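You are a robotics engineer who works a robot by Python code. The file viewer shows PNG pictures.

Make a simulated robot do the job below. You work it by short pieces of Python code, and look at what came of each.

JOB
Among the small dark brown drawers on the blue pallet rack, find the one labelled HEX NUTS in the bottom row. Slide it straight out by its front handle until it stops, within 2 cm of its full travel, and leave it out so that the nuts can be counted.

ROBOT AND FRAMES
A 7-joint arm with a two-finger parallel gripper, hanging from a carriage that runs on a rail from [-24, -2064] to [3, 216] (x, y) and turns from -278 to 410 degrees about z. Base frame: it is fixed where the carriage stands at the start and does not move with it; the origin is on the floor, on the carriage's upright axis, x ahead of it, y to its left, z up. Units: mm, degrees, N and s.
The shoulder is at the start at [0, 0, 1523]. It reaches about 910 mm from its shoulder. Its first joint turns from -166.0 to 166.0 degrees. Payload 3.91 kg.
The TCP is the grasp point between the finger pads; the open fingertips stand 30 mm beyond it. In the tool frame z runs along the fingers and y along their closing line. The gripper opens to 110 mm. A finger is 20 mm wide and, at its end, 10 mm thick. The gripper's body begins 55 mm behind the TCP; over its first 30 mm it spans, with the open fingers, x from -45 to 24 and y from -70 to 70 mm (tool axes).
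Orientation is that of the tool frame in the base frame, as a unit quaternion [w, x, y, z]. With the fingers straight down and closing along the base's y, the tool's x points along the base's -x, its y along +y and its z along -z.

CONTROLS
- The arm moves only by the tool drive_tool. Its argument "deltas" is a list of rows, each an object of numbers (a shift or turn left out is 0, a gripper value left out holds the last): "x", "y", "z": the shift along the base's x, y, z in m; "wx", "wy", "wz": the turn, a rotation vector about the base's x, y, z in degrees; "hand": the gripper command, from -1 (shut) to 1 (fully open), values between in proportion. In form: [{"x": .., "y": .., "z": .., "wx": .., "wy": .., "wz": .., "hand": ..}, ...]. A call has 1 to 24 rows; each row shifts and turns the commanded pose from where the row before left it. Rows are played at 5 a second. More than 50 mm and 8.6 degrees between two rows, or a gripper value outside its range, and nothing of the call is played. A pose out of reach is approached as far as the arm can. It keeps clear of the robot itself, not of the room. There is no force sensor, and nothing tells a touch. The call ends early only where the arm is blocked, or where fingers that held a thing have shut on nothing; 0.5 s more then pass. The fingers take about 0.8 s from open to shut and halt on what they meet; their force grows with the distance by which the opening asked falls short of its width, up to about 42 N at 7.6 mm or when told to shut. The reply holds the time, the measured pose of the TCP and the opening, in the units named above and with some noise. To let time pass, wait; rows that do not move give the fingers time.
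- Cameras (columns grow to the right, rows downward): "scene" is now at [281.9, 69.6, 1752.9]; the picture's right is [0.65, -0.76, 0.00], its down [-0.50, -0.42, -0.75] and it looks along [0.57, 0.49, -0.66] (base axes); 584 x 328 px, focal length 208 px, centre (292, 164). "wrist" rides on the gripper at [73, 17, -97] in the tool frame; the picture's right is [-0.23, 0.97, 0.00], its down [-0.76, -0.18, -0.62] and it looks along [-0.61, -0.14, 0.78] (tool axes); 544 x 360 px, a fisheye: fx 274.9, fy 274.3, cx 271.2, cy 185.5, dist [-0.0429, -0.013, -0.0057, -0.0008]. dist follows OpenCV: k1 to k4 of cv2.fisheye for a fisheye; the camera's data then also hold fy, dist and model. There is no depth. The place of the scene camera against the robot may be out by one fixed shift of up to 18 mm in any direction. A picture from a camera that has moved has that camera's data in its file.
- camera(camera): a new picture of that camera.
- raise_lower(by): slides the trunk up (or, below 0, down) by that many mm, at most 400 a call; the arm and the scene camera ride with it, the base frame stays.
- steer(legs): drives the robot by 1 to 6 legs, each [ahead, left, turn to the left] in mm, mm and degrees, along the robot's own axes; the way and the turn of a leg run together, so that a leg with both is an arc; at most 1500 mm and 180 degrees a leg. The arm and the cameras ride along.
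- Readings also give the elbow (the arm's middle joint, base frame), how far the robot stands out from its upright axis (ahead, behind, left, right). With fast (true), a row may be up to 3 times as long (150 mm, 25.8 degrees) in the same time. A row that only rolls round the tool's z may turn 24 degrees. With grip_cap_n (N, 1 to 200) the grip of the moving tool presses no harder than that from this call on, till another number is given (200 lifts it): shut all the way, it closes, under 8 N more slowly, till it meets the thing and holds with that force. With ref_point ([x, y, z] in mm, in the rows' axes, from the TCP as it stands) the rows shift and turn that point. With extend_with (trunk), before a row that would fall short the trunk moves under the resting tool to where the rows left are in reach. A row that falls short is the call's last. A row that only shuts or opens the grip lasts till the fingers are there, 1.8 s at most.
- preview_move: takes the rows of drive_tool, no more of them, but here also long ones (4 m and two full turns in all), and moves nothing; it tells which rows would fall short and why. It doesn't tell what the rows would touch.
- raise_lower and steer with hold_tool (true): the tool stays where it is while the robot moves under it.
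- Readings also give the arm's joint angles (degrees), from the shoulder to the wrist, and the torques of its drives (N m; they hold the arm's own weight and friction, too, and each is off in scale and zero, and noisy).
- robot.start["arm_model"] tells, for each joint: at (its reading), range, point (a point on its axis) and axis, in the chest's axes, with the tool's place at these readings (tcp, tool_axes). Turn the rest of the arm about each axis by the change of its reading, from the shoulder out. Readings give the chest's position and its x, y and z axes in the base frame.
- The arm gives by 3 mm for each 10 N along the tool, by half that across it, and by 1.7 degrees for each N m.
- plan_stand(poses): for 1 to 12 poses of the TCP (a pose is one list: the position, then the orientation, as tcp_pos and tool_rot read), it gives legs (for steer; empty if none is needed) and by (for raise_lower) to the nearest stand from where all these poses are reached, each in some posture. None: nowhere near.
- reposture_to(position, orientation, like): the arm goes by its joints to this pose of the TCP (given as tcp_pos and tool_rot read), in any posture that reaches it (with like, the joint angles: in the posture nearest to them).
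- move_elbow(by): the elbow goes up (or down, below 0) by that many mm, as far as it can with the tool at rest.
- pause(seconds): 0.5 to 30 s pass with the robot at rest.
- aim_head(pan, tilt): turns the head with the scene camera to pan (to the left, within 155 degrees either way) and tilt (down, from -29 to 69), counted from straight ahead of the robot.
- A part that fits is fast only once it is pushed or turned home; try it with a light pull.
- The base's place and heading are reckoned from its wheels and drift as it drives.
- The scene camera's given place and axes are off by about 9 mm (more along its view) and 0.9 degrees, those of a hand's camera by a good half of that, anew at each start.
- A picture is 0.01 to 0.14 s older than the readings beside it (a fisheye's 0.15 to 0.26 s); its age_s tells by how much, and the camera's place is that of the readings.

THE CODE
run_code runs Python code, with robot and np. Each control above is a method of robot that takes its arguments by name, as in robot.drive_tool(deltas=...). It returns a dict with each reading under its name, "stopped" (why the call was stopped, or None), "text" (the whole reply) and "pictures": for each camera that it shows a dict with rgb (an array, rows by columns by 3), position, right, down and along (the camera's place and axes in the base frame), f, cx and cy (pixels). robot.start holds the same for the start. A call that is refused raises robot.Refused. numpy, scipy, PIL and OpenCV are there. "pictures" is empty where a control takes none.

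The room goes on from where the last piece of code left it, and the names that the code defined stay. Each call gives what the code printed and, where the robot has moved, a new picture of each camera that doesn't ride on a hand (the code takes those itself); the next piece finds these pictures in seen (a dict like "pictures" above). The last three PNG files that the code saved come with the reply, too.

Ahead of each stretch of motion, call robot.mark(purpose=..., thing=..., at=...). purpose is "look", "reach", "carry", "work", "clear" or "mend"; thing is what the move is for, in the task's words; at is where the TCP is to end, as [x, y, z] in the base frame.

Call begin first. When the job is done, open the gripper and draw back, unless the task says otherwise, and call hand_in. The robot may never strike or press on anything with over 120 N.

Request:
begin()

```text
The code runs in /workdir/runs/start0.
time_s: 0.0
tcp_pos: [53.6, 395.2, 1614.7]
tool_rot: [-0.001, 0.0, 1.0, 0.0]
finger_gap: 110.0
joint angles: [-136.2, 109.1, 57.6, 102.3, -118.2, -115.2, 21.9]
joint torques: [0.19, 10.99, -11.18, -3.99, 0.06, -0.06, 0.1]
elbow: [-217.7, 251.9, 1659.8]
trunk travel left (down, up): [-446.0, 134.0]
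robot x, y, heading: [-2.2, 2.4, -0.2]
stands out: [335.0, 292.0, 465.0, 100.0]
chest position: [-0.8, -0.1, 1524.2]
chest axes: [[1.0, 0.0, 0.0], [0.0, 1.0, 0.0], [0.0, 0.0, 1.0]]
head pan, tilt: [40.3, 41.0]
at 0 s; pictures: scene
```

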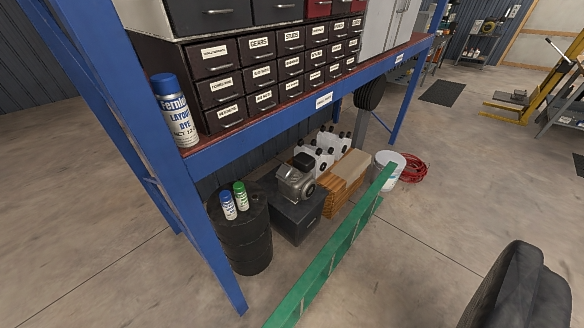

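```python
from PIL import Image
import cv2, json
print({k:v for k,v in robot.start.items() if k not in('pictures','text')})
p=robot.start['pictures']['scene']
print({k:v for k,v in p.items() if k!='rgb'})
im=Image.fromarray(p['rgb']); im.crop((160,0,400,160)).resize((1440,960),Image.LANCZOS).save('a.png')
r=robot.camera(camera='wrist')
w=r['pictures']['wrist']
print({k:v for k,v in w.items() if k!='rgb'})
Image.fromarray(w['rgb']).resize((1088,720),Image.LANCZOS).save('b.png')
```

```text
{'stopped': None, 'time_s': 0.0, 'tcp_pos': [53.6, 395.2, 1614.7], 'tool_rot': [-0.001, 0.0, 1.0, 0.0], 'finger_gap': 110.0, 'joint angles': [-136.2, 109.1, 57.6, 102.3, -118.2, -115.2, 21.9], 'joint torques': [0.19, 10.99, -11.18, -3.99, 0.06, -0.06, 0.1], 'elbow': [-217.7, 251.9, 1659.8], 'trunk travel left (down, up)': [-446.0, 134.0], 'robot x, y, heading': [-2.2, 2.4, -0.2], 'stands out': [335.0, 292.0, 465.0, 100.0], 'chest position': [-0.8, -0.1, 1524.2], 'chest axes': [[1.0, 0.0, 0.0], [0.0, 1.0, 0.0], [0.0, 0.0, 1.0]], 'head pan, tilt': [40.3, 41.0], 'arm_model': {'at': [-136.23, 109.08, 57.59, 102.31, -118.18, -115.17, 21.89], 'range': [[-164.0, 164.0], [-66.0, 124.0], [-147.0, 147.0], [2.0, 147.0], [-164.0, 164.0], [-115.0, 115.0], [-172.0, 172.0]], 'point': [[0.0, 0.0, 102.8], [0.0, 0.0, 0.0], [-72.8, 69.7, 34.9], [-216.0, 250.8, 135.2], [-142.8, 315.9, 198.2], [53.9, 395.0, 297.7], [53.9, 395.0, 227.7]], 'axis': [[0.0, 0.0, -1.0], [0.6918, 0.7221, 0.0], [-0.6824, 0.6538, 0.3268], [0.1716, 0.5779, -0.7978], [0.8397, 0.3377, 0.4253], [0.3731, -0.9278, 0.0001], [0.0, 0.0, -1.0]], 'slides': [False, False, False, False, False, False, False], 'tcp': [53.9, 395.0, 92.7], 'tool_axes': [[-1.0, -0.0003, 0.0], [-0.0003, 1.0, 0.0], [0.0, 0.0, -1.0]]}}
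{'position': array([ 281.9,   69.6, 1752.9]), 'right': array([ 0.6472, -0.7623,  0.    ]), 'down': array([-0.5006, -0.425 , -0.7542]), 'along': array([ 0.5749,  0.4881, -0.6566]), 'f': 207.9, 'cx': 292.0, 'cy': 164.0, 'age_s': 0.132}
{'position': array([ -20.9,  411.3, 1714.1]), 'right': array([ 0.2261,  0.9741, -0.001 ]), 'down': array([ 0.7631, -0.1765,  0.6216]), 'along': array([ 0.6054, -0.1413, -0.7832]), 'f': 274.9, 'cx': 271.2, 'cy': 185.5, 'fy': 274.3, 'dist': array([-0.0429, -0.013 , -0.0057, -0.0008]), 'model': 'fisheye', 'age_s': 0.195}
at 0 s; pictures: a.png, b.png
```

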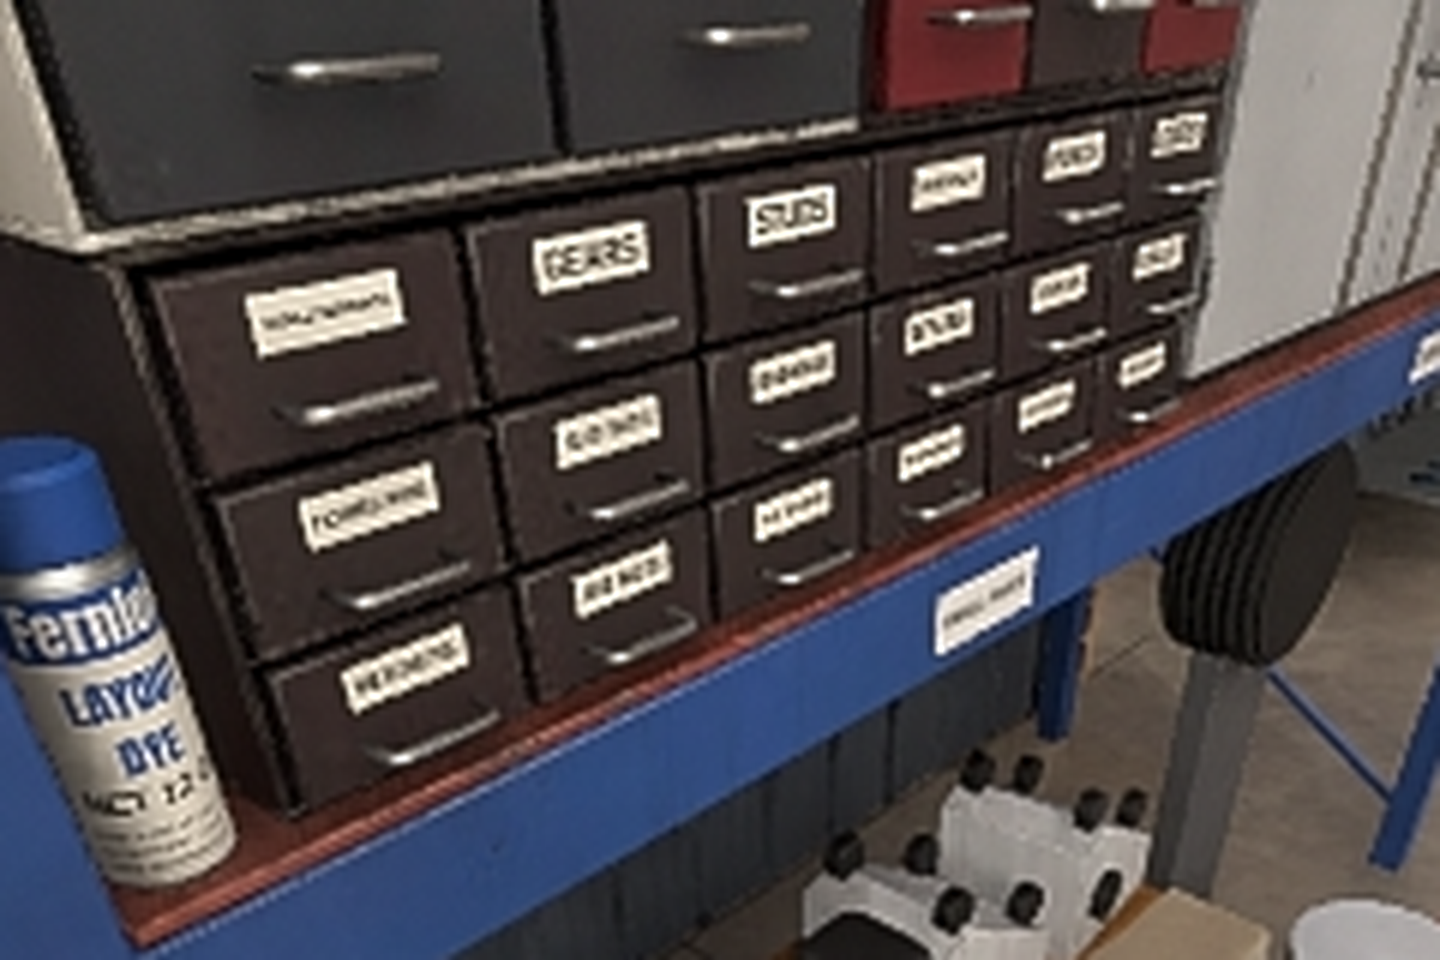

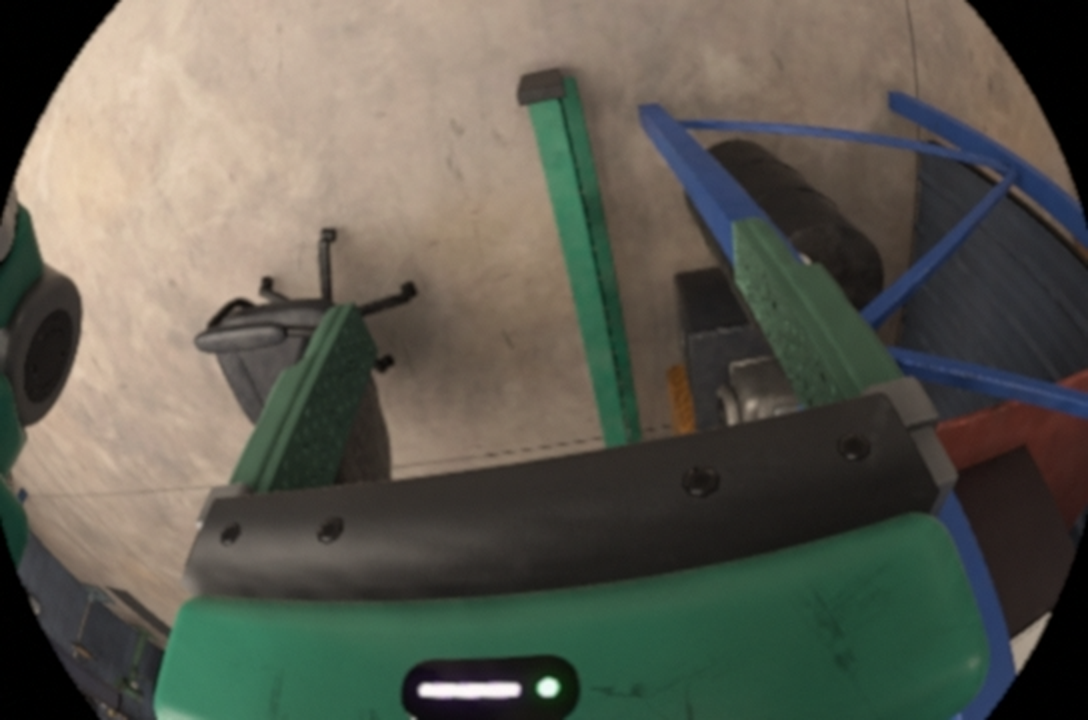

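```python
def ray(p,u,v):
    if p.get('model')=='fisheye':
        K=np.array([[p['f'],0,p['cx']],[0,p['fy'],p['cy']],[0,0,1.]])
        x,y=cv2.fisheye.undistortPoints(np.array([[[u,v]]],float),K,np.array(p['dist']).reshape(4,1))[0,0]
    else:
        x,y=(u-p['cx'])/p['f'],(v-p['cy'])/p['f']
    d=np.array(p['along'])+x*np.array(p['right'])+y*np.array(p['down'])
    return d/np.linalg.norm(d)
def proj(p,P):
    d=np.array(P,float)-p['position']; c=np.array([d@p['right'],d@p['down'],d@p['along']])
    if p.get('model')=='fisheye':
        r=np.hypot(c[0],c[1]); th=np.arctan2(r,c[2]); k=p['dist']
        td=th*(1+k[0]*th**2+k[1]*th**4+k[2]*th**6+k[3]*th**8)
        return np.array([p['cx']+p['f']*td*c[0]/r,p['cy']+p['fy']*td*c[1]/r])
    return np.array([p['cx']+p['f']*c[0]/c[2],p['cy']+p['f']*c[1]/c[2]])
def onz(p,u,v,z):
    d=ray(p,u,v); return p['position']+d*(z-p['position'][2])/d[2]
def ony(p,u,v,y):
    d=ray(p,u,v); return p['position']+d*(y-p['position'][1])/d[1]
def tri(obs):
    A=np.zeros((3,3));b=np.zeros(3)
    for p,u,v in obs:
        d=ray(p,u,v);M=np.eye(3)-np.outer(d,d);A+=M;b+=M@p['position']
    P=np.linalg.solve(A,b)
    return P,[np.round(proj(p,P)-[u,v],1) for p,u,v in obs]
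np.set_printoptions(precision=3,suppress=True)
s0=p;w0=w
print('foot',onz(s0,243,315,0),onz(s0,248,309,0),onz(s0,392,145,0),onz(s0,178,234,0))
print('foot w',onz(w0,320,53,0),onz(w0,329,52,0),onz(w0,445,47,0))
# beam directions
for a,b in [((185,157),(400,49)),((183,45),(362,15)),((203,111),(359,51))]:
    n=np.cross(ray(s0,*a),ray(s0,*b)); d=np.cross(n,[0,0,1]); print(d/np.linalg.norm(d))
ims=[robot.camera(camera='scene')['pictures']['scene']['rgb'].astype(float) for i in range(8)]
av=np.mean(ims,0)
Image.fromarray(av.astype(np.uint8)).resize((1752,984),Image.LANCZOS).save('a.png')
Image.fromarray(av.astype(np.uint8)).crop((200,60,340,140)).resize((1400,800),Image.BICUBIC).save('b.png')
```

```text
foot [367.436 592.224   0.   ] [413.495 592.849   0.   ] [3061.71   547.662    0.   ] [ 380.97  1538.473    0.   ]
foot w [345.186 636.265   0.   ] [347.257 694.34    0.   ] [ 358.577 1585.597    0.   ]
[-1.     0.011  0.   ]
[-0.999  0.054  0.   ]
[-1.    0.02  0.  ]
at 0 s; pictures: a.png, b.png
```

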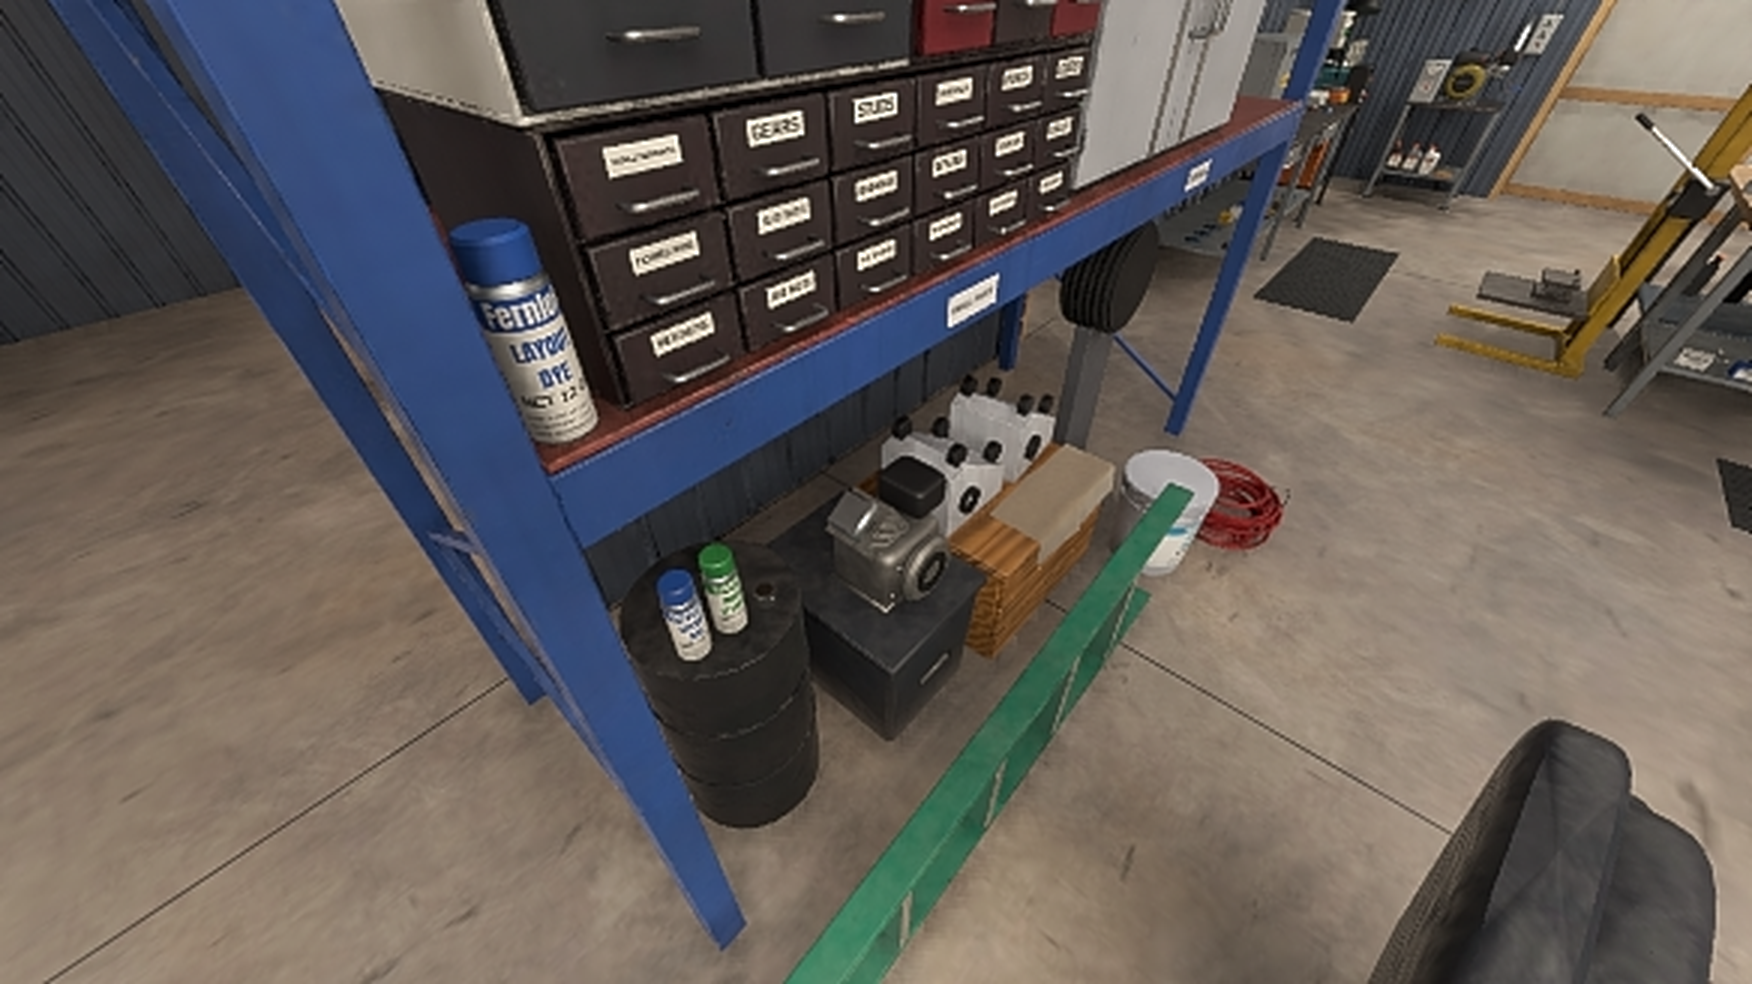

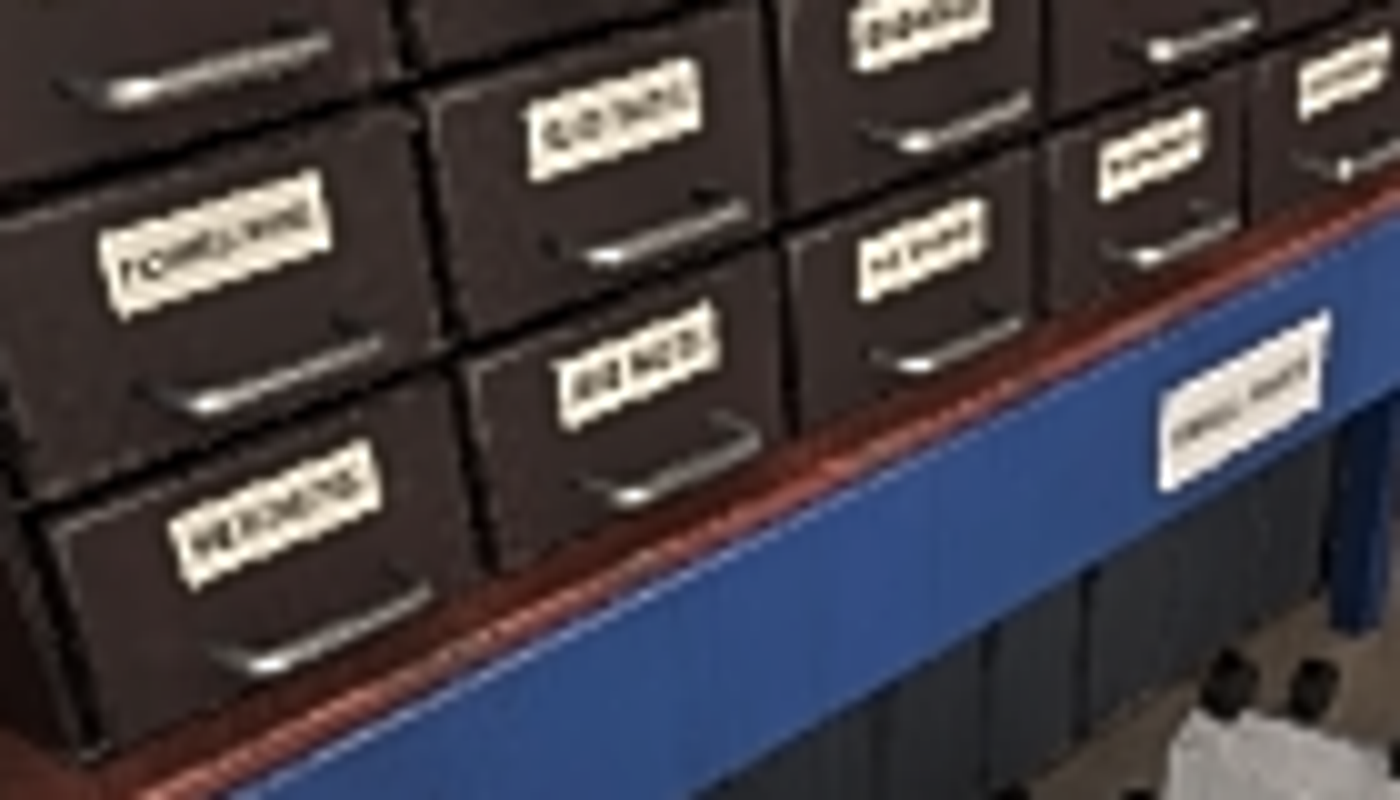

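```python
for y in (590,620):
    print(y,'beam top left',ony(s0,185,159,y),'beam bottom',ony(s0,194,181,y))
    for nm,uv in dict(h1=(234,123),h2=(269,107),h3=(296,94.5),h4=(319,84),h5=(338,75),h6=(353,68)).items():
        print(nm,ony(s0,*uv,y))
    print('corners',ony(s0,209,135,y+25),ony(s0,250,117,y+25),ony(s0,279,104,y+25),ony(s0,246,96,y+25),ony(s0,183,45,y+25))
    print('can',ony(s0,188,144,y+45),ony(s0,163,77,y+45))
# rectified view
Y=625
xs=np.arange(400,1500,0.75);zs=np.arange(1750,1300,-0.75)
X,Z=np.meshgrid(xs,zs);P=np.stack([X,Y-0.015*(X-500),Z],-1)-s0['position']
u=s0['cx']+s0['f']*(P@s0['right'])/(P@s0['along']);v=s0['cy']+s0['f']*(P@s0['down'])/(P@s0['along'])
Image.fromarray(cv2.remap(av.astype(np.uint8),u.astype('f'),v.astype('f'),cv2.INTER_CUBIC)).save('a.png')
print(robot.start['text'])
```

```text
590 beam top left [ 430.219  590.    1379.854] beam bottom [ 428.469  590.    1292.955]
h1 [ 608.944  590.    1416.042]
h2 [ 765.737  590.    1413.13 ]
h3 [ 919.984  590.    1410.925]
h4 [1083.803  590.    1407.891]
h5 [1249.689  590.    1406.5  ]
h6 [1406.958  590.    1404.589]
corners [ 529.299  615.    1399.811] [ 693.675  615.    1393.749] [ 844.266  615.    1389.308] [ 689.994  615.    1471.956] [ 533.673  615.    1644.449]
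can [ 467.797  635.    1390.148] [ 471.933  635.    1583.625]
620 beam top left [ 438.769  620.    1358.348] beam bottom [ 436.918  620.    1266.441]
h1 [ 627.797  620.    1396.623]
h2 [ 793.629  620.    1393.543]
h3 [ 956.768  620.    1391.211]
h4 [1130.031  620.    1388.002]
h5 [1305.48   620.    1386.531]
h6 [1471.816  620.    1384.51 ]
corners [ 542.907  645.    1380.389] [ 716.325  645.    1373.994] [ 875.199  645.    1369.309] [ 712.441  645.    1456.503] [ 547.522  645.    1638.483]
can [ 477.661  665.    1370.901] [ 482.016  665.    1574.644]
time_s: 0.0
tcp_pos: [53.6, 395.2, 1614.7]
tool_rot: [-0.001, 0.0, 1.0, 0.0]
finger_gap: 110.0
joint angles: [-136.2, 109.1, 57.6, 102.3, -118.2, -115.2, 21.9]
joint torques: [0.19, 10.99, -11.18, -3.99, 0.06, -0.06, 0.1]
elbow: [-217.7, 251.9, 1659.8]
trunk travel left (down, up): [-446.0, 134.0]
robot x, y, heading: [-2.2, 2.4, -0.2]
stands out: [335.0, 292.0, 465.0, 100.0]
chest position: [-0.8, -0.1, 1524.2]
chest axes: [[1.0, 0.0, 0.0], [0.0, 1.0, 0.0], [0.0, 0.0, 1.0]]
head pan, tilt: [40.3, 41.0]
at 0 s; pictures: a.png
```

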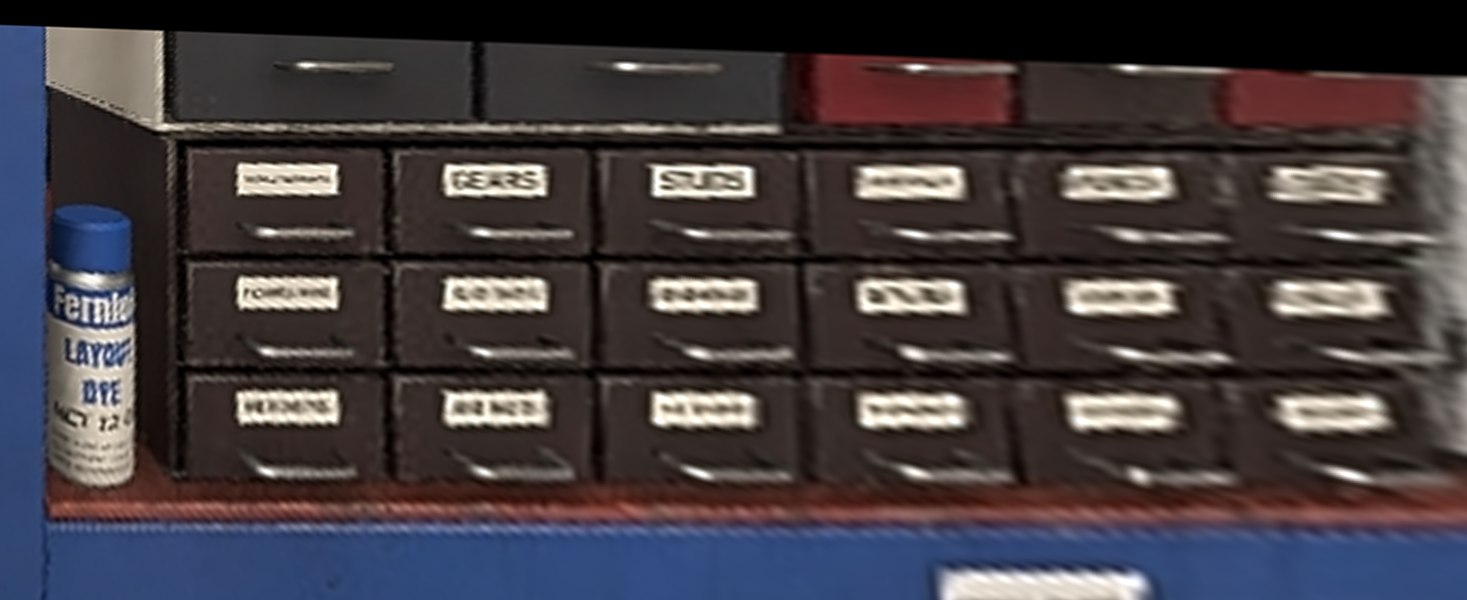

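```python
from scipy.spatial.transform import Rotation as Ro, Slerp
from scipy.optimize import least_squares
am=robot.start['arm_model']
def fk(q,chest=np.array([0,0,1524.])):
    R=np.eye(3);t=np.zeros(3);pts=[]
    for i in range(7):
        a=np.array(am['axis'][i]);a=a/np.linalg.norm(a);c=np.array(am['point'][i])
        pts.append(R@c+t+chest)
        Ri=Ro.from_rotvec(a*np.radians(q[i]-am['at'][i])).as_matrix()
        t=R@(c-Ri@c)+t;R=R@Ri
    return R@np.array(am['tcp'])+t+chest,R@np.array(am['tool_axes']).T,pts
def Rt(a,pitch=0):
    a=np.radians(a)
    R=np.array([[np.cos(a),-np.sin(a),0],[0,0,-1],[np.sin(a),np.cos(a),0]]).T
    return R@Ro.from_euler('x',-pitch,degrees=True).as_matrix()
def quat(R): x,y,z,w=Ro.from_matrix(R).as_quat(); return [w,x,y,z]
def mat(q): return Ro.from_quat([q[1],q[2],q[3],q[0]]).as_matrix()
lo,hi=np.array(am['range']).T
def ik(P,R,q0,chest=np.array([0,0,1524.]),wq=0.02):
    def f(q):
        p,r,_=fk(q,chest)
        return np.r_[p-P,200*Ro.from_matrix(r@R.T).as_rotvec(),wq*(q-q0)]
    s=least_squares(f,np.clip(q0,lo+.1,hi-.1),bounds=(lo,hi))
    return s.x,np.linalg.norm(s.fun[:6])
q0=np.array(robot.start['joint angles']);P0=np.array(robot.start['tcp_pos']);R0=mat(robot.start['tool_rot'])
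def rows_path(Ps,Rs,hands=None):
    rows=[]
    for i in range(1,len(Ps)):
        d=(np.array(Ps[i])-Ps[i-1])/1000;w=Ro.from_matrix(Rs[i]@Rs[i-1].T).as_rotvec(degrees=True)
        r=dict(x=d[0],y=d[1],z=d[2],wx=w[0],wy=w[1],wz=w[2])
        if hands is not None: r['hand']=hands[i]
        rows.append({k:float(v) for k,v in r.items()})
    return rows
P1=np.array([690,260,1425.]);R1=Rt(38)
n=22
sl=Slerp([0,1],Ro.from_matrix([R0,R1]))
Ps=[P0+(P1-P0)*t for t in np.linspace(0,1,n+1)];Rs=[sl(t).as_matrix() for t in np.linspace(0,1,n+1)]
q=q0
for P,R in zip(Ps,Rs):
    q,e=ik(P,R,q);pts=fk(q)[2];print(np.round(q),round(e,1),np.round(pts[3]),np.round(pts[5]),np.round(R[:,2],2))
print(robot.preview_move(deltas=rows_path(Ps,Rs))['text'])
for a in (25,30,35,40,45):
    print(a,robot.plan_stand(poses=[[762,590,1410]+quat(Rt(a)),[762,330,1410]+quat(Rt(a))])['text'])
```

```text
[-136.  109.   58.  103. -118. -115.   22.] 0.0 [-217.  251. 1659.] [  54.  395. 1820.] [-0.  0. -1.]
[-135.  108.   58.  104. -121. -110.   14.] 0.0 [-211.  258. 1653.] [  66.  394. 1810.] [ 0.08 -0.03 -1.  ]
[-133.  107.   59.  105. -122. -105.    6.] 0.0 [-207.  265. 1646.] [  77.  392. 1799.] [ 0.17 -0.04 -0.98]
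[-132.  106.   60.  107. -123.  -99.   -1.] 0.0 [-203.  271. 1639.] [  88.  388. 1787.] [ 0.25 -0.05 -0.97]
[-131.  104.   60.  109. -123.  -93.   -8.] 0.0 [-198.  278. 1631.] [ 100.  382. 1773.] [ 0.34 -0.06 -0.94]
[-130.  103.   61.  112. -121.  -86.  -15.] 0.0 [-194.  284. 1623.] [ 112.  375. 1757.] [ 0.42 -0.05 -0.91]
[-129.  102.   63.  114. -119.  -80.  -22.] 0.0 [-189.  290. 1615.] [ 125.  366. 1741.] [ 0.5  -0.04 -0.87]
[-127.  101.   64.  117. -116.  -72.  -30.] 0.0 [-182.  296. 1608.] [ 139.  356. 1723.] [ 0.57 -0.02 -0.82]
[-126.  100.   66.  120. -112.  -65.  -39.] 0.0 [-175.  302. 1603.] [ 154.  344. 1704.] [ 0.64  0.01 -0.77]
[-124.  100.   69.  122. -105.  -58.  -49.] 0.0 [-165.  308. 1600.] [ 171.  331. 1684.] [ 0.7   0.05 -0.71]
[-121.  100.   72.  124.  -97.  -51.  -60.] 0.0 [-151.  316. 1597.] [ 189.  316. 1663.] [ 0.75  0.09 -0.66]
[-118.   99.   74.  126.  -85.  -48.  -75.] 0.0 [-132.  326. 1588.] [ 209.  300. 1642.] [ 0.79  0.13 -0.59]
[-113.   95.   76.  127.  -70.  -48.  -89.] 0.0 [-106.  339. 1564.] [ 231.  284. 1620.] [ 0.83  0.18 -0.53]
[-108.   90.   77.  128.  -56.  -52. -102.] 0.0 [ -74.  350. 1532.] [ 255.  266. 1598.] [ 0.85  0.24 -0.47]
[-102.   85.   78.  127.  -43.  -56. -111.] 0.0 [ -39.  354. 1498.] [ 281.  248. 1577.] [ 0.86  0.3  -0.4 ]
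[ -96.   80.   79.  126.  -31.  -61. -120.] 0.0 [  -2.  353. 1467.] [ 310.  229. 1555.] [ 0.87  0.36 -0.34]
[ -90.   75.   80.  123.  -20.  -65. -126.] 0.0 [  35.  346. 1439.] [ 340.  210. 1534.] [ 0.86  0.43 -0.28]
[ -84.   71.   80.  119.  -10.  -68. -133.] 0.0 [  72.  333. 1416.] [ 372.  190. 1513.] [ 0.84  0.49 -0.22]
[ -78.   68.   80.  114.   -1.  -71. -139.] 0.0 [ 107.  317. 1398.] [ 407.  171. 1493.] [ 0.82  0.55 -0.17]
[ -71.   66.   79.  108.    8.  -73. -146.] 0.0 [ 142.  298. 1386.] [ 443.  152. 1475.] [ 0.78  0.62 -0.12]
[ -64.   65.   78.  101.   15.  -75. -154.] 0.0 [ 176.  276. 1379.] [ 482.  134. 1457.] [ 0.73  0.68 -0.07]
[ -57.   64.   76.   92.   21.  -77. -161.] 0.0 [ 209.  251. 1378.] [ 522.  116. 1440.] [ 0.68  0.73 -0.03]
[ -49.   65.   75.   81.   26.  -79. -170.] 0.0 [ 243.  221. 1382.] [ 564.   98. 1425.] [0.62 0.79 0.  ]
every row is in reach
25 legs: None
by: None
30 legs: None
by: None
35 legs: None
by: None
40 legs: [[2.5, 212.8, 0.0]]
by: -100.0
45 legs: [[2.5, 212.8, 0.0]]
by: -100.0
at 0 s; pictures: scene
```

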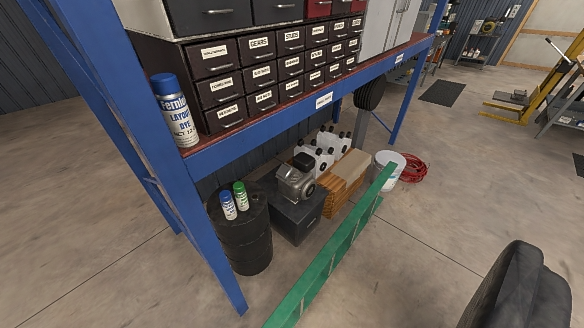

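```python
robot.mark(purpose='reach',thing='handle of the HEX NUTS drawer',at=[54,395,1510])
r=robot.raise_lower(by=-105);print(r['text'])
def shot(cam,n=6):
    rs=[robot.camera(camera=cam) for i in range(n)]
    ps=[x['pictures'][cam] for x in rs]
    p=dict(ps[-1]);p['rgb']=np.mean([x['rgb'].astype(float) for x in ps],0).round().astype(np.uint8)
    for k in('position','right','down','along'): p[k]=np.mean([x[k] for x in ps],0)
    return p
s0=dict(s0);s0['rgb']=av.round().astype(np.uint8)
s1=shot('scene');print({k:v for k,v in s1.items() if k!='rgb'})
def rect(s,Y,x0=400,x1=1500,z0=1750,z1=1300,st=.75,k=-0.015):
    X,Z=np.meshgrid(np.arange(x0,x1,st),np.arange(z0,z1,-st));P=np.stack([X,Y+k*(X-760),Z],-1)-s['position']
    c=np.stack([P@s['right'],P@s['down'],P@s['along']],-1)
    if s.get('model')=='fisheye':
        r=np.hypot(c[...,0],c[...,1]);th=np.arctan2(r,c[...,2]);kk=s['dist']
        td=th*(1+kk[0]*th**2+kk[1]*th**4+kk[2]*th**6+kk[3]*th**8)
        u=s['cx']+s['f']*td*c[...,0]/r;v=s['cy']+s['fy']*td*c[...,1]/r
    else:
        u=s['cx']+s['f']*c[...,0]/c[...,2];v=s['cy']+s['f']*c[...,1]/c[...,2]
    return cv2.remap(s['rgb'],u.astype('f'),v.astype('f'),cv2.INTER_CUBIC)
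def ncc(a,b):
    a=a.mean(-1);b=b.mean(-1);a=a-a.mean();b=b-b.mean();return (a*b).sum()/np.sqrt((a*a).sum()*(b*b).sum())
for Y in range(570,720,10): print(Y,round(ncc(rect(s0,Y,560,1100,1630,1400,2),rect(s1,Y,560,1100,1630,1400,2)),3))
Image.fromarray(rect(s1,635)).save('a.png')
```

```text
time_s: 1.8
tcp_pos: [54.4, 393.5, 1511.9]
tool_rot: [-0.001, 0.0, 1.0, 0.0]
finger_gap: 110.0
joint angles: [-136.1, 109.3, 57.5, 102.0, -118.3, -115.3, 22.0]
joint torques: [-0.34, 10.66, -10.84, -3.62, 0.11, 0.06, 0.03]
elbow: [-213.1, 253.5, 1553.3]
trunk travel left (down, up): [-341.0, 239.0]
robot x, y, heading: [-2.2, 2.4, -0.2]
stands out: [335.0, 291.0, 465.0, 100.0]
chest position: [0.0, 0.1, 1416.9]
chest axes: [[1.0, 0.0, 0.0], [0.0, 1.0, 0.0], [0.0, 0.0, 1.0]]
head pan, tilt: [40.3, 41.0]
{'position': array([ 281.9,   69.6, 1646.4]), 'right': array([ 0.647, -0.762,  0.   ]), 'down': array([-0.501, -0.425, -0.754]), 'along': array([ 0.575,  0.488, -0.657]), 'f': 207.9, 'cx': 292.0, 'cy': 164.0, 'age_s': 0.125}
570 0.213
580 0.285
590 0.39
600 0.507
610 0.623
620 0.683
630 0.645
640 0.527
650 0.417
660 0.354
670 0.334
680 0.347
690 0.378
700 0.381
710 0.346
at 2 s; pictures: scene, a.png
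```

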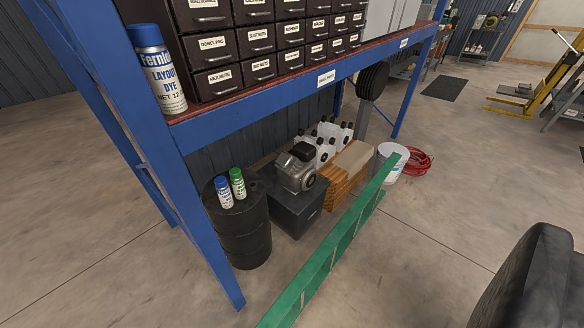

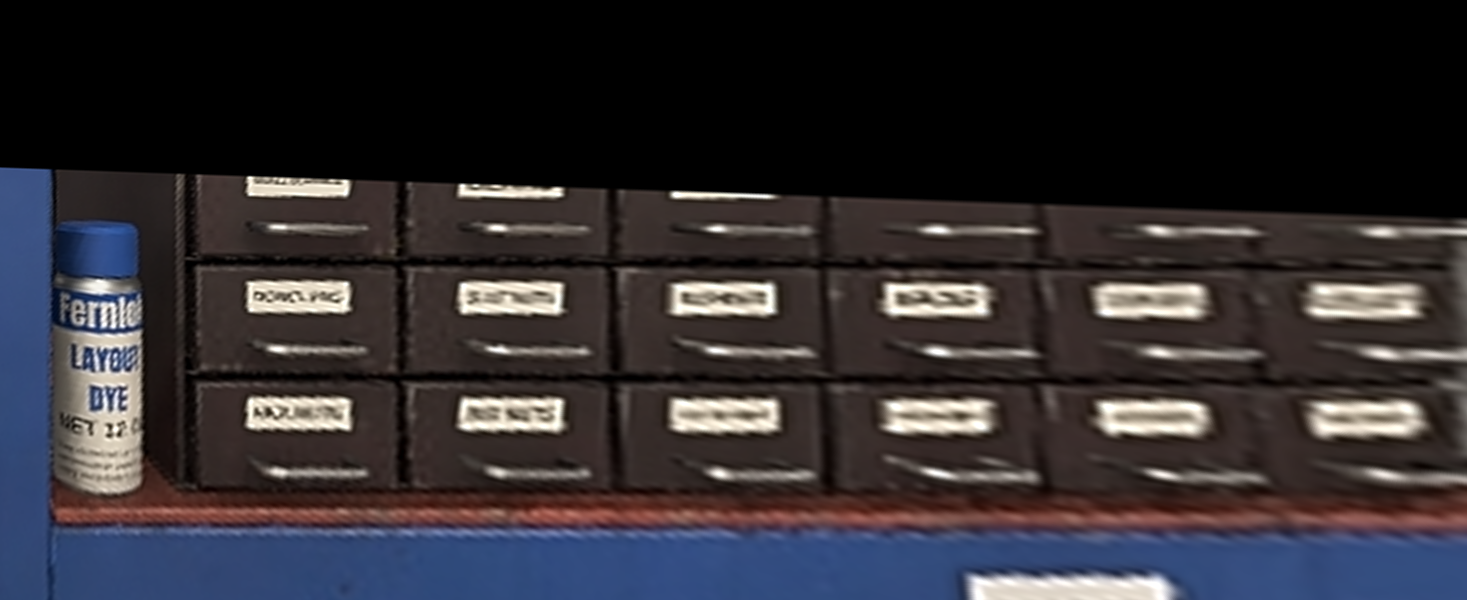

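```python
ch0=np.array([0,0,1418.]);ch1=np.array([3,215,1418.])
qs=np.array(r['joint angles'])
for q3 in (-30,0,20,40):
    seed=np.array([-20,60,q3,60,-90-q3,45,0.])
    qa,e=ik(np.array([668,271,1412]),Rt(40),seed,ch0)
    qb,e2=ik(np.array([754,584,1410]),Rt(40),qa,ch1)
    qc,e3=ik(np.array([751,320,1410]),Rt(40),qb,ch1)
    print(q3,np.round(qa),np.round(qb),np.round(qc),round(e+e2+e3,1))
    if q3==20: qready=qa
for t in np.linspace(0,1,11):
    P,R,pts=fk(qs+(qready-qs)*t,ch0);print(np.round(P),np.round(R[:,2],2),np.round(pts[3]),np.round(pts[5]))
```

```text
-30 [  -3.   46.  -13.   90. -129.   51.   64.] [ -13.   63.  -12.   55. -122.   36.   50.] [   8.   55.   -5.   69. -109.   59.   41.] 0.0
0 [ -18.   45.    8.   90. -134.   59.   55.] [ -22.   62.    7.   55. -131.   43.   42.] [  -3.   56.   13.   69. -119.   67.   37.] 0.0
20 [ -28.   48.   23.   90. -139.   65.   49.] [ -28.   64.   21.   55. -138.   47.   37.] [ -10.   58.   27.   69. -127.   73.   33.] 0.0
40 [ -38.   52.   39.   90. -145.   70.   41.] [ -35.   67.   36.   55. -146.   51.   30.] [ -17.   62.   41.   69. -137.   78.   28.] 0.0
[  54.  395. 1513.] [-0.  0. -1.] [-215.  251. 1555.] [  54.  395. 1718.]
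[ 185.  391. 1526.] [ 0.42 -0.03 -0.91] [-172.  296. 1520.] [  98.  398. 1711.]
[ 297.  361. 1568.] [ 0.74 -0.19 -0.64] [-118.  331. 1485.] [ 144.  399. 1700.]
[ 377.  322. 1630.] [ 0.9  -0.36 -0.26] [ -57.  352. 1448.] [ 194.  395. 1684.]
[ 428.  296. 1692.] [ 0.88 -0.44  0.15] [   9.  357. 1412.] [ 247.  387. 1662.]
[ 461.  293. 1739.] [ 0.77 -0.37  0.51] [  74.  347. 1375.] [ 303.  370. 1634.]
[ 493.  311. 1752.] [ 0.65 -0.15  0.74] [ 134.  322. 1338.] [ 360.  342. 1600.]
[ 536.  335. 1724.] [0.58 0.16 0.8 ] [ 185.  283. 1302.] [ 416.  303. 1560.]
[ 587.  346. 1651.] [0.59 0.46 0.66] [ 225.  234. 1268.] [ 466.  251. 1516.]
[ 638.  326. 1543.] [0.63 0.68 0.37] [ 250.  178. 1235.] [ 508.  188. 1466.]
[ 668.  271. 1412.] [0.64 0.77 0.  ] [ 260.  120. 1203.] [ 536.  114. 1412.]
at 2 s; pictures: none, as the robot has not moved
```

```python
qready2,e=ik(np.array([668,271,1412]),Rt(40),np.array([-22,46,14,90,44,-61,-128.]),ch0);print(qready2,e)
for t in np.linspace(0,1,11):
    P,R,pts=fk(qs+(qready2-qs)*t,ch0);print(np.round(P),np.round(R[:,2],2),np.round(pts[3]),np.round(pts[5]))
```

```text
[ -21.793   46.08    14.153   89.992   43.754  -61.491 -127.366] 0.0001727052656663283
[  54.  395. 1513.] [-0.  0. -1.] [-215.  251. 1555.] [  54.  395. 1718.]
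[ 132.  439. 1518.] [ 0.16  0.22 -0.96] [-170.  298. 1520.] [ 100.  395. 1715.]
[ 215.  470. 1531.] [ 0.34  0.38 -0.86] [-112.  333. 1484.] [ 145.  393. 1708.]
[ 296.  487. 1545.] [ 0.5   0.48 -0.72] [ -47.  353. 1447.] [ 194.  389. 1694.]
[ 371.  492. 1557.] [ 0.62  0.54 -0.57] [  22.  357. 1409.] [ 245.  380. 1673.]
[ 440.  486. 1559.] [ 0.68  0.59 -0.43] [  89.  343. 1372.] [ 300.  364. 1646.]
[ 502.  470. 1549.] [ 0.71  0.64 -0.31] [ 151.  313. 1335.] [ 357.  339. 1612.]
[ 557.  441. 1526.] [ 0.7   0.68 -0.22] [ 202.  270. 1298.] [ 414.  301. 1571.]
[ 604.  399. 1494.] [ 0.68  0.72 -0.15] [ 239.  216. 1263.] [ 465.  251. 1523.]
[ 641.  342. 1454.] [ 0.65  0.75 -0.08] [ 260.  156. 1229.] [ 508.  188. 1470.]
[ 668.  271. 1412.] [0.64 0.77 0.  ] [ 265.   96. 1198.] [ 536.  114. 1412.]
at 2 s; pictures: none, as the robot has not moved
```

```python
def prof(n,ramp=3):
    v=np.array([min(1,(i+1)/(ramp+1),(n-i)/(ramp+1)) for i in range(n)]);return np.r_[0,np.cumsum(v)/v.sum()].clip(0,1)
def line(r,P1,R1,n,h0=None,h1=None,ramp=3):
    P0=np.array(r['tcp_pos']);R0=mat(r['tool_rot']);sl=Slerp([0,1],Ro.from_matrix([R0,R1]));ts=prof(n,ramp)
    return rows_path([P0+(np.array(P1)-P0)*t for t in ts],[sl(t).as_matrix() for t in ts],None if h0 is None else [h0+(h1-h0)*t for t in ts])
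H=lambda g:-1+2*g/110
P1=[675,272,1435]
rows=line(r,P1,Rt(40,12),22,1,H(44))
pv=robot.preview_move(deltas=rows)['text'];print(pv)
if 'every row is in reach' in pv:
    robot.mark(purpose='reach',thing='handle of the HEX NUTS drawer',at=P1)
    r=robot.drive_tool(deltas=rows);print(r['text'])
    w1=shot('wrist');s2=shot('scene')
    Image.fromarray(w1['rgb']).resize((1632,1080),Image.LANCZOS).save('a.png')
    Image.fromarray(rect(w1,622)).save('b.png')
```

```text
every row is in reach
time_s: 6.7
tcp_pos: [676.1, 272.4, 1434.9]
tool_rot: [-0.592, 0.73, -0.266, 0.214]
finger_gap: 45.0
joint angles: [-52.0, 81.0, 70.6, 86.1, -3.6, -85.5, -159.9]
joint torques: [-0.25, 14.8, -12.6, 3.41, 0.93, 0.46, 0.01]
elbow: [246.4, 256.2, 1375.1]
joints allow a turn about the tool's z of: [140.0, -270.0]
trunk travel left (down, up): [-341.0, 239.0]
robot x, y, heading: [-2.2, 2.4, -0.2]
stands out: [705.0, 100.0, 336.0, 100.0]
chest position: [1.0, 0.3, 1417.2]
chest axes: [[1.0, 0.0001, -0.0001], [-0.0001, 1.0, -0.0001], [0.0001, 0.0001, 1.0]]
head pan, tilt: [40.3, 41.0]
at 7 s; pictures: scene, a.png, b.png
```

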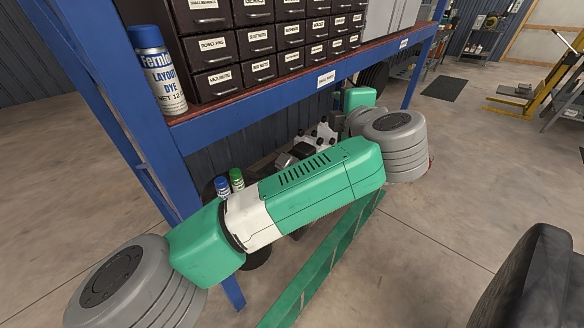

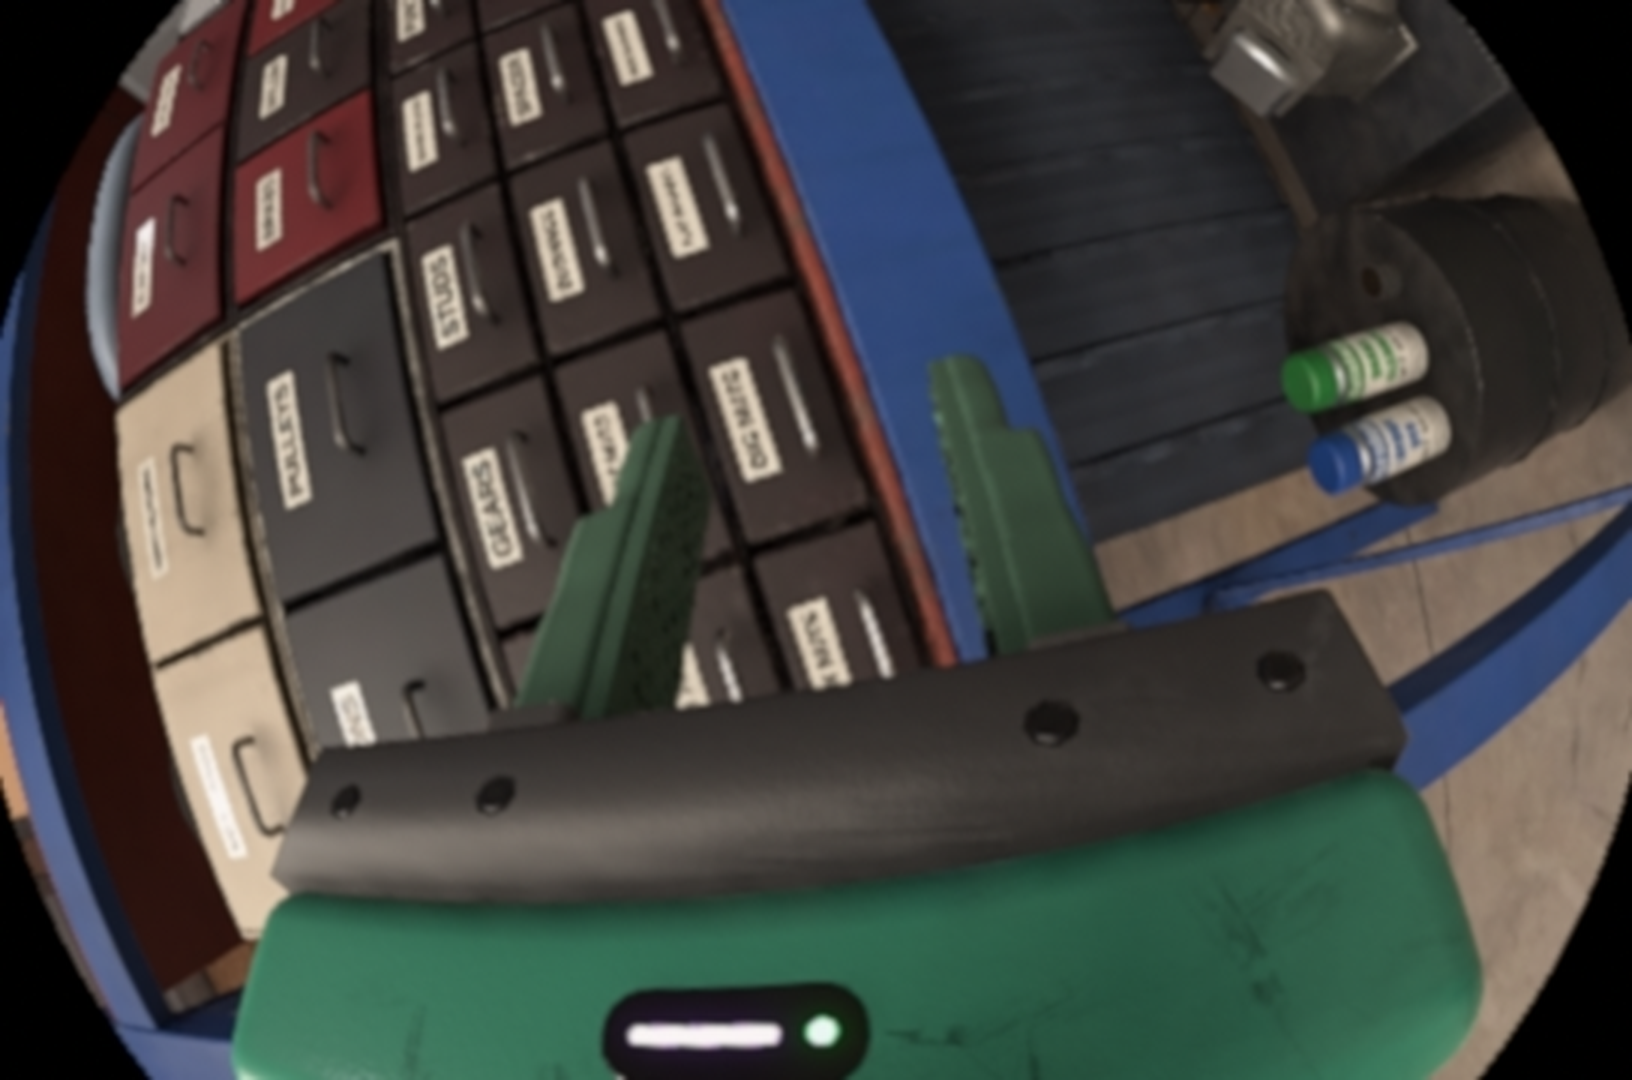

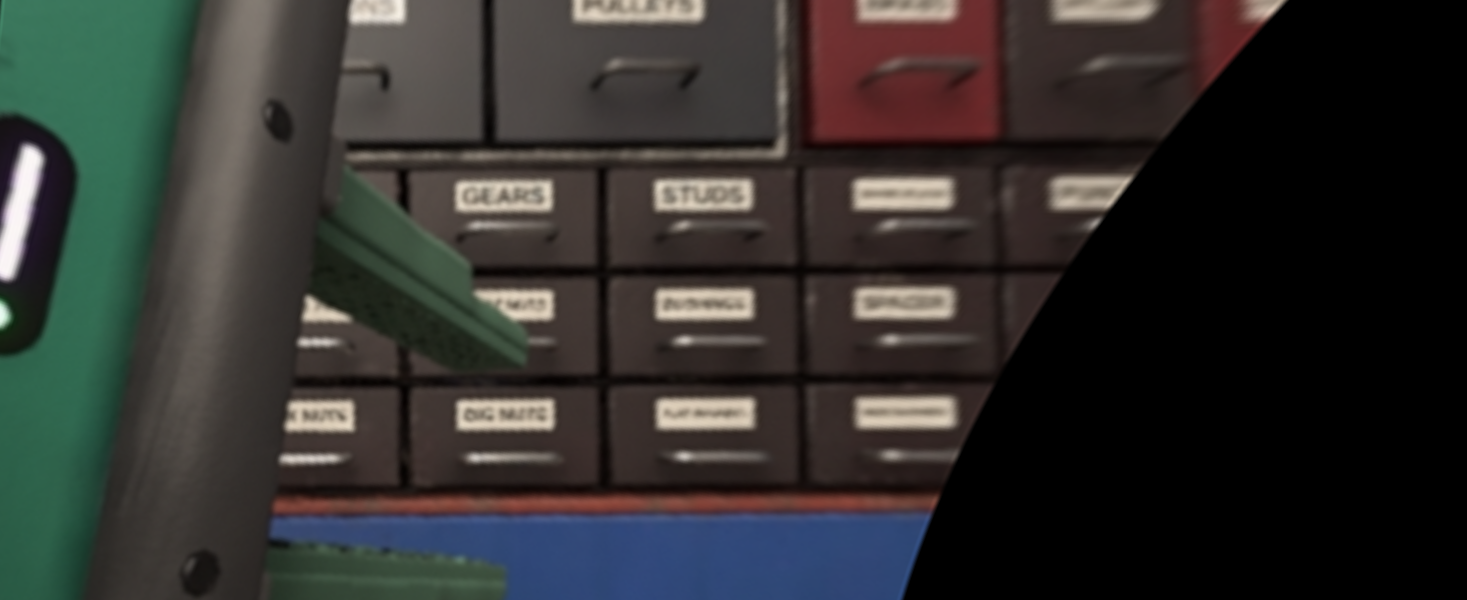

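```python
def onx(p,u,v,x):
    d=ray(p,u,v); return p['position']+d*(x-p['position'][0])/d[0]
print('cab side',onx(s0,125,30,535),onx(s0,181,45,535),'w0',onz(w0,513,224,1380))
qs=np.array(r['joint angles'])
for a in (0,10,15):
  for dy in (150,210):
    qa,e=ik(np.array([622-130*np.sin(np.radians(a)),470-dy,1435]),Rt(a,12),qs,ch0)
    c=ch0+[2,dy,0]
    qb,e2=ik(np.array([620,582,1410]),Rt(a,12),qa,c)
    qc,e3=ik(np.array([617,310,1410]),Rt(a,12),qb,c)
    print(a,dy,np.round(qa),np.round(qb),np.round(qc),round(e+e2+e3,1))
Image.fromarray(np.vstack([rect(s,622,520,870,1490,1370,.25) for s in (s1,s2,w1)])).save('a.png')
```

```text
cab side [ 535.     990.621 1638.649] [ 535.     628.09  1642.561] w0 [ 531.716  995.797 1380.   ]
0 150 [ -40.   86.   72.   63.    5. -112. -170.] [ -45.   85.   72.   53.    4.  -97. -170.] [ -13.   63.   30.   70.   59. -115. -148.] 0.0
0 210 [ -30.   74.   51.   66.   32. -115. -156.] [ -38.   73.   49.   61.   30. -102. -158.] [  -2.   62.   22.   67.   69. -115. -146.] 0.0
10 150 [ -50.   83.   72.   81.    4. -111. -166.] [ -52.   82.   72.   65.    3.  -93. -167.] [ -22.   62.   42.   81.   46. -115. -147.] 0.0
10 210 [ -40.   72.   58.   84.   24. -115. -154.] [ -45.   72.   56.   72.   21.  -99. -157.] [ -11.   60.   34.   79.   57. -115. -144.] 0.0
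15 150 [ -54.   81.   72.   88.    3. -109. -165.] [ -55.   81.   71.   70.    2.  -90. -165.] [ -27.   63.   49.   85.   38. -115. -148.] 0.0
15 210 [ -46.   74.   64.   91.   15. -115. -157.] [ -50.   74.   62.   77.   13.  -97. -159.] [ -15.   60.   39.   84.   50. -115. -144.] 0.0
at 7 s; pictures: a.png
```

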